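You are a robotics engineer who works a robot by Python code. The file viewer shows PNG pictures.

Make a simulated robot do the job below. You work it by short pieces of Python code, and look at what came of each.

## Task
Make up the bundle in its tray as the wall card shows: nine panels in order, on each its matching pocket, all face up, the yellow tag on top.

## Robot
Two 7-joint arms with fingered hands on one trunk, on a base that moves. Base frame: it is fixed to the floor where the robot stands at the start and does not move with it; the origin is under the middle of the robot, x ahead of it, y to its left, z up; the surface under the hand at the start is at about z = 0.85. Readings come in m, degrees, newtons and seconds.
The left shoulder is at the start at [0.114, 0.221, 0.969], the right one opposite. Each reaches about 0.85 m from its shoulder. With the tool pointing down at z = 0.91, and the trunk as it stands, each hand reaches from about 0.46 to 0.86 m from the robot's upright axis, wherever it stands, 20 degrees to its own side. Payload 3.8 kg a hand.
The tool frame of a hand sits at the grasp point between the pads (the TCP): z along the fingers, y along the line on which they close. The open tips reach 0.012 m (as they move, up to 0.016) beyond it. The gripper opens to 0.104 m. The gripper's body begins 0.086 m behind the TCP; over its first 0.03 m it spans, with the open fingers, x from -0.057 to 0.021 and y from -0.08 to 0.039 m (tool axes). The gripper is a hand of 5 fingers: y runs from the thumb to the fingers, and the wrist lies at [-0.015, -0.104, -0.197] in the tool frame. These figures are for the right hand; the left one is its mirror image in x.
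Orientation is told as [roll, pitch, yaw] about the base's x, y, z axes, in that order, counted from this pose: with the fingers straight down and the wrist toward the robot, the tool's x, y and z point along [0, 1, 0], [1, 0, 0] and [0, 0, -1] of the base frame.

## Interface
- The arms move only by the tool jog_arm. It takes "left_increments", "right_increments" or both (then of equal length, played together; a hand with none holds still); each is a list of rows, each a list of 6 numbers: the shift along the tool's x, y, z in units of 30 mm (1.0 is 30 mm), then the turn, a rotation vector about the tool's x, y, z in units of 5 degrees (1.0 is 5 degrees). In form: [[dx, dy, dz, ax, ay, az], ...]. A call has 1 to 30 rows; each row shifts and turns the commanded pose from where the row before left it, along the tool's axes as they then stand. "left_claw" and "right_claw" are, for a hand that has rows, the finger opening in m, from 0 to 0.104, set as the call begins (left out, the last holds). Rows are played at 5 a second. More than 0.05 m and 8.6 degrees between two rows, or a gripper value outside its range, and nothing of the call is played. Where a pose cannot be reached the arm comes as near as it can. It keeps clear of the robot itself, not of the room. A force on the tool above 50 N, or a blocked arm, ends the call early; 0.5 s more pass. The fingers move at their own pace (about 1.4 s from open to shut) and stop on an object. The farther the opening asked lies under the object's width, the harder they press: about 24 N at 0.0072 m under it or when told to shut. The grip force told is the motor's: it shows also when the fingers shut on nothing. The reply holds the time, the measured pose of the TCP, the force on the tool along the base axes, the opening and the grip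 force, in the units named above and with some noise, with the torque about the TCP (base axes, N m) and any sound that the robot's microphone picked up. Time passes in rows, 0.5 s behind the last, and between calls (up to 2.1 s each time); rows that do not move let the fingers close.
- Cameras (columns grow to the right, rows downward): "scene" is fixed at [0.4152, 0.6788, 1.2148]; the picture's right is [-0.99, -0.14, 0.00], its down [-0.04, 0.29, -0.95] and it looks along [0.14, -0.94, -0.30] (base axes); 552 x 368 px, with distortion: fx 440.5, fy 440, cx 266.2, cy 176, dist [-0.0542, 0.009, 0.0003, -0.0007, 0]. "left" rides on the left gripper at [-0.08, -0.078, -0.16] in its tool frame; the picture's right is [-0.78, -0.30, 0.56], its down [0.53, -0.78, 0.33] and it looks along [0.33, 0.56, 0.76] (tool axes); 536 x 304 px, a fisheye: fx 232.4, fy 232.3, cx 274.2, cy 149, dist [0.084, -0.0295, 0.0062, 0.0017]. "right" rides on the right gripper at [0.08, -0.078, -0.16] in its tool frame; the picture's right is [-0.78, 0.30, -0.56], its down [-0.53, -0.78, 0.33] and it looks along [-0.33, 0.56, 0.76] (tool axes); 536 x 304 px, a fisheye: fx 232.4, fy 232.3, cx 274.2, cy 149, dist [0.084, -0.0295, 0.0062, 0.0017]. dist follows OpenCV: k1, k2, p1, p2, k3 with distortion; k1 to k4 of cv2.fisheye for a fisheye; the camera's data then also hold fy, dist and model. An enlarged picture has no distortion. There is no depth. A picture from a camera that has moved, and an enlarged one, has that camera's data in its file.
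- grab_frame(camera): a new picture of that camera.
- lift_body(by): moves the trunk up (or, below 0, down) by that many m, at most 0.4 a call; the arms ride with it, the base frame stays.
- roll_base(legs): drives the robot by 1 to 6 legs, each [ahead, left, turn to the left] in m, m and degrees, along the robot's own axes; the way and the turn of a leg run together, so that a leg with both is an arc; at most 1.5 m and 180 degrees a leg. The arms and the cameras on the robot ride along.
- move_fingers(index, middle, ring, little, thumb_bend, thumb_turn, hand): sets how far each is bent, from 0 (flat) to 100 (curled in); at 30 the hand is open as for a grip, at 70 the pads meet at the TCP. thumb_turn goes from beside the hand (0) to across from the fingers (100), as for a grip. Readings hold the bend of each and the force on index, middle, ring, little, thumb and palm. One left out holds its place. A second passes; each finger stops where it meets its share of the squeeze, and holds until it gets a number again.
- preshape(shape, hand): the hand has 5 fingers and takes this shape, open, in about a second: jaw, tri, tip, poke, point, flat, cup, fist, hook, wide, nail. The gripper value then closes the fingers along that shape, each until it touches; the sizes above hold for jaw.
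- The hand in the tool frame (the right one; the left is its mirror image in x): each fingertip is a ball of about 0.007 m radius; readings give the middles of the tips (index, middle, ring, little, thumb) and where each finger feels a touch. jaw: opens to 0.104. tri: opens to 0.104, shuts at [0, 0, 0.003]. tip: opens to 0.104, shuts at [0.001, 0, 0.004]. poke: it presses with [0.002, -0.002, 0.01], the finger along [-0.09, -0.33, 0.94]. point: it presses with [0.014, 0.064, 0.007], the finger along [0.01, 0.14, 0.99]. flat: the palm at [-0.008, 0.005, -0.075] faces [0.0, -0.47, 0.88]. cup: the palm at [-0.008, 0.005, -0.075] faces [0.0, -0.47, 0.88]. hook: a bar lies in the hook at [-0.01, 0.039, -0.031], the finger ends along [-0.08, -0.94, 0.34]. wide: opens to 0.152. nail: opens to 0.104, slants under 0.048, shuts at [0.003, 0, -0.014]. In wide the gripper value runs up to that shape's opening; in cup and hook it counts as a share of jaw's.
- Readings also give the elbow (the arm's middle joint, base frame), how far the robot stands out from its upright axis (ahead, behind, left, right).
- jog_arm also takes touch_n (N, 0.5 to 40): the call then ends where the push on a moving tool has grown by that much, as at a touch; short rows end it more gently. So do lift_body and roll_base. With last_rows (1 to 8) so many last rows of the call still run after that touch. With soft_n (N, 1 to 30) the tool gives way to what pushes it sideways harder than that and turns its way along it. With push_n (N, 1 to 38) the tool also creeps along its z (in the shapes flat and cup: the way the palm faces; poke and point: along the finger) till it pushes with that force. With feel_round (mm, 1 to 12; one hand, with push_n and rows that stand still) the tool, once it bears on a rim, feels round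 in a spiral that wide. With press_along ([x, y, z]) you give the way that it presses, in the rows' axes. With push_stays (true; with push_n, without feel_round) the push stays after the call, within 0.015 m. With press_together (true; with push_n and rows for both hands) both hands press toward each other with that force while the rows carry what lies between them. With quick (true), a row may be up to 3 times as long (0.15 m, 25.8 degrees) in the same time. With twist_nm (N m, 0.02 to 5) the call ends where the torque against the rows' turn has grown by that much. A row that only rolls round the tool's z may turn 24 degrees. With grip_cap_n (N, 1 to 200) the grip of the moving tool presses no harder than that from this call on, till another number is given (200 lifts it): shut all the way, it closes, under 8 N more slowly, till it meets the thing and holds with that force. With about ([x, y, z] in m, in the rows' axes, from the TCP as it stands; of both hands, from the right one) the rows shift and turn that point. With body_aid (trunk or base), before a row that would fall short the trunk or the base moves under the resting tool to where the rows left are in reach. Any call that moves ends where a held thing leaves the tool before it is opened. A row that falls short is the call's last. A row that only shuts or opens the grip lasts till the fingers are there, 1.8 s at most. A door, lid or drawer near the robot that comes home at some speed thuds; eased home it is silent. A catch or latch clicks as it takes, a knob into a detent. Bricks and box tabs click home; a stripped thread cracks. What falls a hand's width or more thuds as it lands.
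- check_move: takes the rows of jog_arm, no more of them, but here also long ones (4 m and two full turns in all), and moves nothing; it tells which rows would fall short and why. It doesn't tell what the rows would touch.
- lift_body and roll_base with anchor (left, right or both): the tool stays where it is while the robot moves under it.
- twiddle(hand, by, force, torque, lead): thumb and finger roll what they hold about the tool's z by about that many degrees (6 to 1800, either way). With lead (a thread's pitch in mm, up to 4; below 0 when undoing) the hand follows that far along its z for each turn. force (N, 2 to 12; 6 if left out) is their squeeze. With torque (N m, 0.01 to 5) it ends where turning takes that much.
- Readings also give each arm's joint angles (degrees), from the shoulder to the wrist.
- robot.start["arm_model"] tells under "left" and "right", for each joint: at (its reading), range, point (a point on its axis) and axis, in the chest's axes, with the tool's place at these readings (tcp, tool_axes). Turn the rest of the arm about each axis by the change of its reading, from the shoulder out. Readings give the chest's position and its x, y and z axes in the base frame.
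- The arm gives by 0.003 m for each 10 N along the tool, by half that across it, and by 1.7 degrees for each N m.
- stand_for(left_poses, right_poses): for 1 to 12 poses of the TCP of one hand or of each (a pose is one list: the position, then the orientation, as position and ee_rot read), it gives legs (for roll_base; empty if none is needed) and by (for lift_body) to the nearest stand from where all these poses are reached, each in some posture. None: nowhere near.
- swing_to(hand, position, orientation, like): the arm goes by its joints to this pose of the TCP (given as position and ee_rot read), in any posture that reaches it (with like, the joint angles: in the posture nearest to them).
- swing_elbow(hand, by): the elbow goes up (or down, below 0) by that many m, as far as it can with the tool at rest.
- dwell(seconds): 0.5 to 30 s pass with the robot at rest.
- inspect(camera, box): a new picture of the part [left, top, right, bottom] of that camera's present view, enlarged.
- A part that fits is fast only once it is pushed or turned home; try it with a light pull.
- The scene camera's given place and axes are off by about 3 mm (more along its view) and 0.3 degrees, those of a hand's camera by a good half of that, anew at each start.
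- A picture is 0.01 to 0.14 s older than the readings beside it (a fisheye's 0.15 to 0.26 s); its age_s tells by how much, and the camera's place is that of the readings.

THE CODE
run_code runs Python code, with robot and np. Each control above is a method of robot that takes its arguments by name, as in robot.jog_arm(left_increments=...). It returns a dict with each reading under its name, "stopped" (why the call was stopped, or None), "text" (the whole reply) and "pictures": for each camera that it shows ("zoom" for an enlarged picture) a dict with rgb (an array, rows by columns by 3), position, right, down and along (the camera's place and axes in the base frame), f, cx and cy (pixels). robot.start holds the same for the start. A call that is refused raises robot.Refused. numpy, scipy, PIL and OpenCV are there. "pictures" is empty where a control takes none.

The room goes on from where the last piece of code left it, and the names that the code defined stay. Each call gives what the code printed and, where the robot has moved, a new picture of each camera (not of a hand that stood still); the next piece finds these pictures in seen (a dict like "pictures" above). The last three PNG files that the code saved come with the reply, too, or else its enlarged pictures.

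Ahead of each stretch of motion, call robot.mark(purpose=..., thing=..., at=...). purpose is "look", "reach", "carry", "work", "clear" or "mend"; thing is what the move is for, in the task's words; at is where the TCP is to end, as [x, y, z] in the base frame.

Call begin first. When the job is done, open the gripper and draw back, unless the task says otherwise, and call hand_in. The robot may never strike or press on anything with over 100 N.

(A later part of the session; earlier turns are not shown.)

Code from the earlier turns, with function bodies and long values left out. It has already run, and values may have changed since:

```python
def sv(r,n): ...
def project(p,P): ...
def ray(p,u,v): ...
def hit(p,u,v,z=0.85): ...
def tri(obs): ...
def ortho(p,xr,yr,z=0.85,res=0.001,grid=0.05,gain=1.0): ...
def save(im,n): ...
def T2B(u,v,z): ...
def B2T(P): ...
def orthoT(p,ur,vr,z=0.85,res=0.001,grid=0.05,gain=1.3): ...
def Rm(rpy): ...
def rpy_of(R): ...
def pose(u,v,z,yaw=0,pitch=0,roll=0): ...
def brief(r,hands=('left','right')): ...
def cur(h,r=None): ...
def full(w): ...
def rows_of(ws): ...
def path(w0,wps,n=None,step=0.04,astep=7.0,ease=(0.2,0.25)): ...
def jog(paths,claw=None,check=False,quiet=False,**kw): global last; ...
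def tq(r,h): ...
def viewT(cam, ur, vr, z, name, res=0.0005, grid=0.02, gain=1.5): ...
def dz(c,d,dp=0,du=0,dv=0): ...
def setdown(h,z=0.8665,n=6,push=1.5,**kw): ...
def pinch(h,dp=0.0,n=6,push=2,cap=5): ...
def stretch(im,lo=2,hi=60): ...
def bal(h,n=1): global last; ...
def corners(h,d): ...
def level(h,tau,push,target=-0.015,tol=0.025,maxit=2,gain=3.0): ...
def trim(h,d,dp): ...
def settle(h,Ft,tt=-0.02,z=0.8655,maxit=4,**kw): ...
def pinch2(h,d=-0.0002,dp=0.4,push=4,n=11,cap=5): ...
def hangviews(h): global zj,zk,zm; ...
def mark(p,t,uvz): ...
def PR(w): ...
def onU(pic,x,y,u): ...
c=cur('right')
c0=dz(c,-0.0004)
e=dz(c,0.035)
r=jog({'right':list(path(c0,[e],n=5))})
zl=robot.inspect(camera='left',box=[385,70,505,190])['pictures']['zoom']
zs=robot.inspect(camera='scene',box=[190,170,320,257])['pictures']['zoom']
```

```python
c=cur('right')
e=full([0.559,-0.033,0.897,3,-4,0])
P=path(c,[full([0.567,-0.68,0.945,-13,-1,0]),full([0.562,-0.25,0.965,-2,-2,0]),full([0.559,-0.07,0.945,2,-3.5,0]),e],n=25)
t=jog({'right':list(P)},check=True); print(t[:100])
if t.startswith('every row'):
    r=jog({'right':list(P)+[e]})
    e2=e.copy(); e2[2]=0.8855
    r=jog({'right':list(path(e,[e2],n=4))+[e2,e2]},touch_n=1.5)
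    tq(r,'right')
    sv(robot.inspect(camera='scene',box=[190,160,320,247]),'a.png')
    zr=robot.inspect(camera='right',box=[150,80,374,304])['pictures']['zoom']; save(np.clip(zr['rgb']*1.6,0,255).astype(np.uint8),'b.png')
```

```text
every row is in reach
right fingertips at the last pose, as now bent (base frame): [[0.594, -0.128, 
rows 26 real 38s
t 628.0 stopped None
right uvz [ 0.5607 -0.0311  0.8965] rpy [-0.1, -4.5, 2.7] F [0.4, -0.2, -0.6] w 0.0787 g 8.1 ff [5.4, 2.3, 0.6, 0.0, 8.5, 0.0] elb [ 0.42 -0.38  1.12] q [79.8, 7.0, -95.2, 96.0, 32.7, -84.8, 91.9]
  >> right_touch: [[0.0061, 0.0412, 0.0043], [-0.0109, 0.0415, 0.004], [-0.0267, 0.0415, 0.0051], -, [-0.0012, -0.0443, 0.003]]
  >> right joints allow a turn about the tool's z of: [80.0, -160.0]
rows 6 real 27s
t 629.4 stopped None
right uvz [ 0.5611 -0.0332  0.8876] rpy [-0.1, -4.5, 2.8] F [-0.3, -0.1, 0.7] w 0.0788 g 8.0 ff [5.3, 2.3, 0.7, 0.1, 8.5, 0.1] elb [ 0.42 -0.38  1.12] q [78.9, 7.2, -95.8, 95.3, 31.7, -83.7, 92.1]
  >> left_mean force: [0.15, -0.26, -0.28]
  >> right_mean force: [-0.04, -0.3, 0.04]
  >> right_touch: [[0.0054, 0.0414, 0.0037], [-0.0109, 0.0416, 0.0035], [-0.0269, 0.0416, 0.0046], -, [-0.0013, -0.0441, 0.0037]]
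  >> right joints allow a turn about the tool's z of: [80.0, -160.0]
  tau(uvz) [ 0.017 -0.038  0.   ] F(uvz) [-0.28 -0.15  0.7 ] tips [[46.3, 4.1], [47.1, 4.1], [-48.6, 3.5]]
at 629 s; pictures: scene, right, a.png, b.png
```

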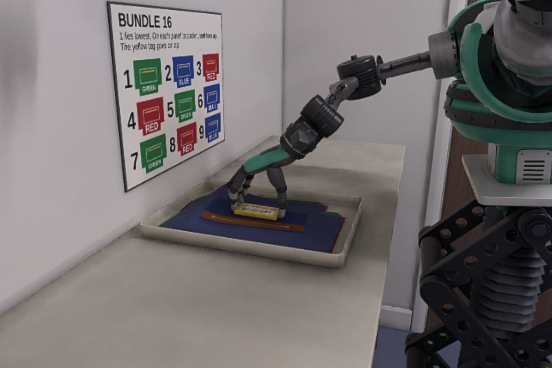

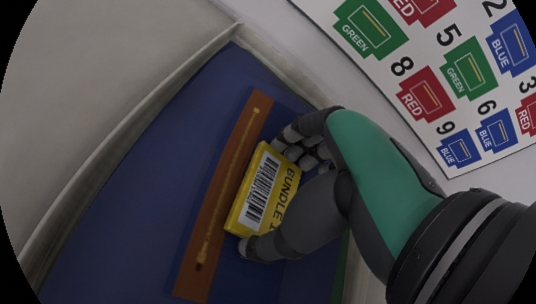

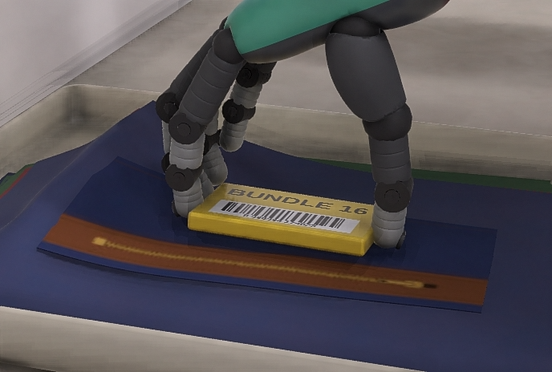

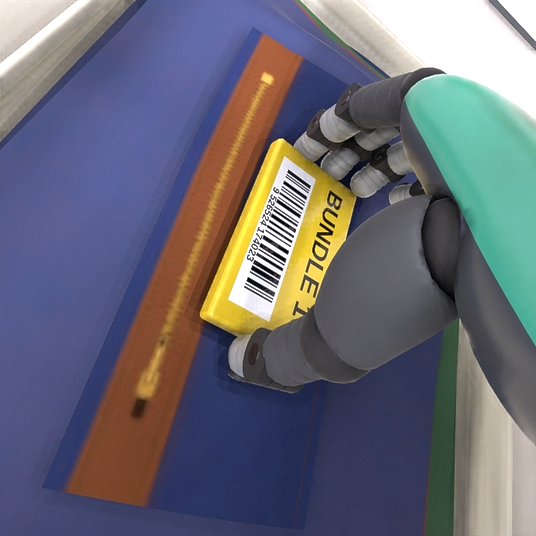

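```python
c=cur('right')
e=dz(c,-0.002)
r=jog({'right':[c,e,e]},quiet=True); tq(r,'right')
mark('clear','yellow tag',[0.555,-0.033,0.97])
e2=dz(e,0.085,3,-0.006)
P=[e,e,e]+list(path(e,[e2],n=7))
r=jog({'right':P},claw={'right':0.099},grip_cap_n=200)
sv(robot.inspect(camera='scene',box=[130,150,370,280]),'b.png')
viewT('right',(0.40,0.78),(-0.20,0.12),0.88,'a.png',res=0.0007,grid=0.04,gain=1.8)
```

```text
tau(uvz) [ 0.007 -0.039  0.   ] F(uvz) [-0.16 -0.23  0.2 ] tips [[46.3, 4.1], [47.1, 4.1], [-48.6, 3.5]]
rows 10 real 48s
t 633.4 stopped None
right uvz [ 0.5565 -0.0317  0.9699] rpy [0.0, -1.1, 2.8] F [0.1, -1.2, 0.5] w 0.094 g 0.0 ff [0.0, 0.0, 0.1, 0.1, 0.0, 0.1] elb [ 0.42 -0.38  1.16] q [85.8, 7.6, -87.9, 98.5, 42.9, -90.5, 87.2]
  >> right joints allow a turn about the tool's z of: [80.0, -160.0]
at 633 s; pictures: scene, right, b.png, a.png
```

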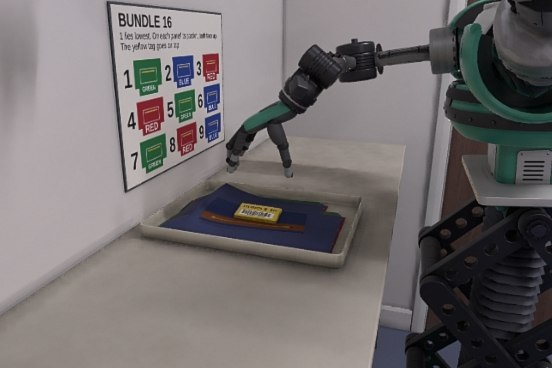

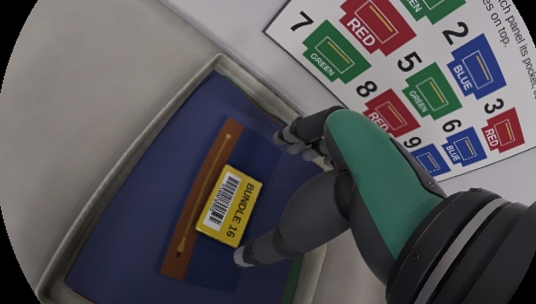

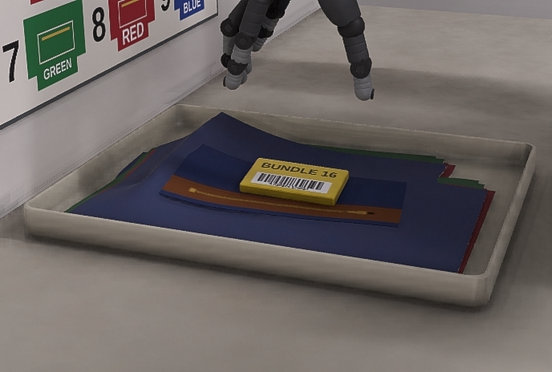

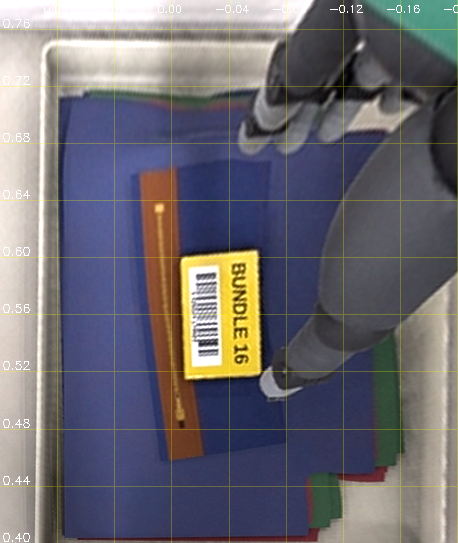

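```python
c=cur('right')
e=full([0.52,-0.33,1.16,12,0,0])
mark('clear','yellow tag',e)
r=jog({'right':list(path(c,[full([0.545,-0.13,1.06,5,0,0]),e],n=12))+[e]})
sv(robot.inspect(camera='scene',box=[130,160,370,280]),'b.png')
viewT('left',(0.36,0.78),(-0.22,0.12),0.876,'c.png',res=0.0007,grid=0.04,gain=1.8)
sv(robot.inspect(camera='scene',box=[95,0,245,200]),'a.png')
```

```text
rows 13 real 9s
t 636.3 stopped None
right uvz [ 0.5204 -0.3347  1.1585] rpy [0.1, -0.2, 12.1] F [-0.3, 0.1, 0.3] w 0.094 g 0.0 ff [0.0, 0.0, 0.0, 0.0, 0.0, 0.1] elb [ 0.28 -0.63  1.21] q [92.4, 66.1, -56.9, 128.3, 80.0, -90.3, 47.9]
  >> right joints allow a turn about the tool's z of: [150.0, -200.0]
at 636 s; pictures: scene, right, b.png, c.png, a.png
```

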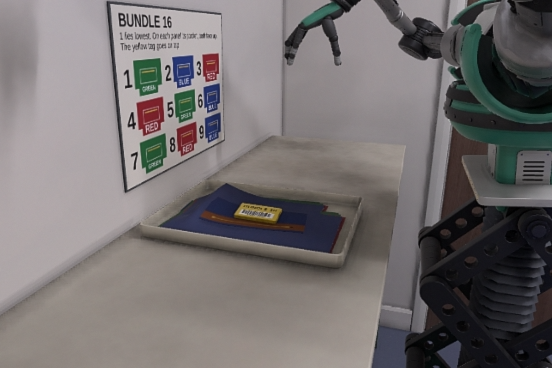

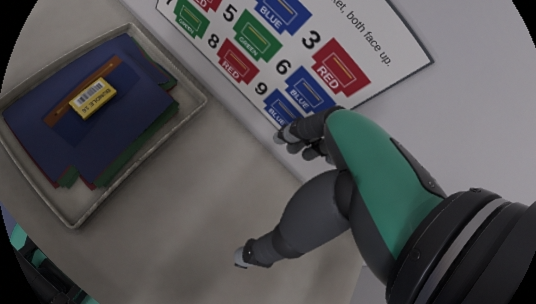

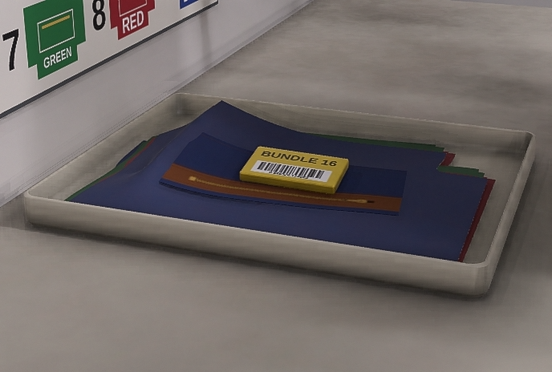

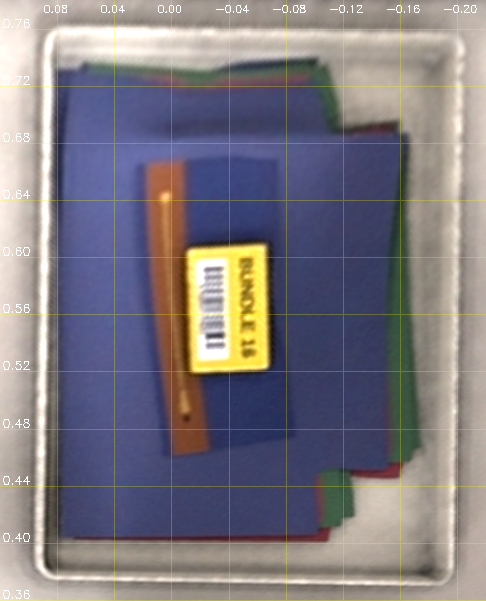

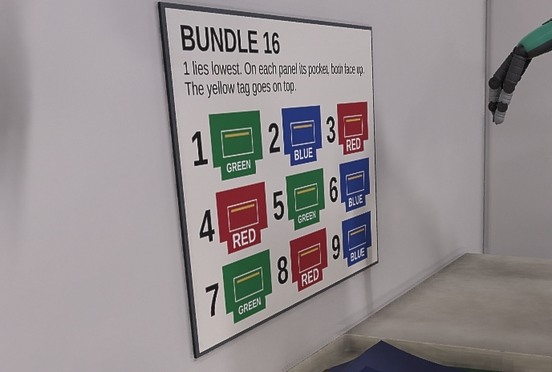

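Request:
hand_in()

```text
Handed in.
```

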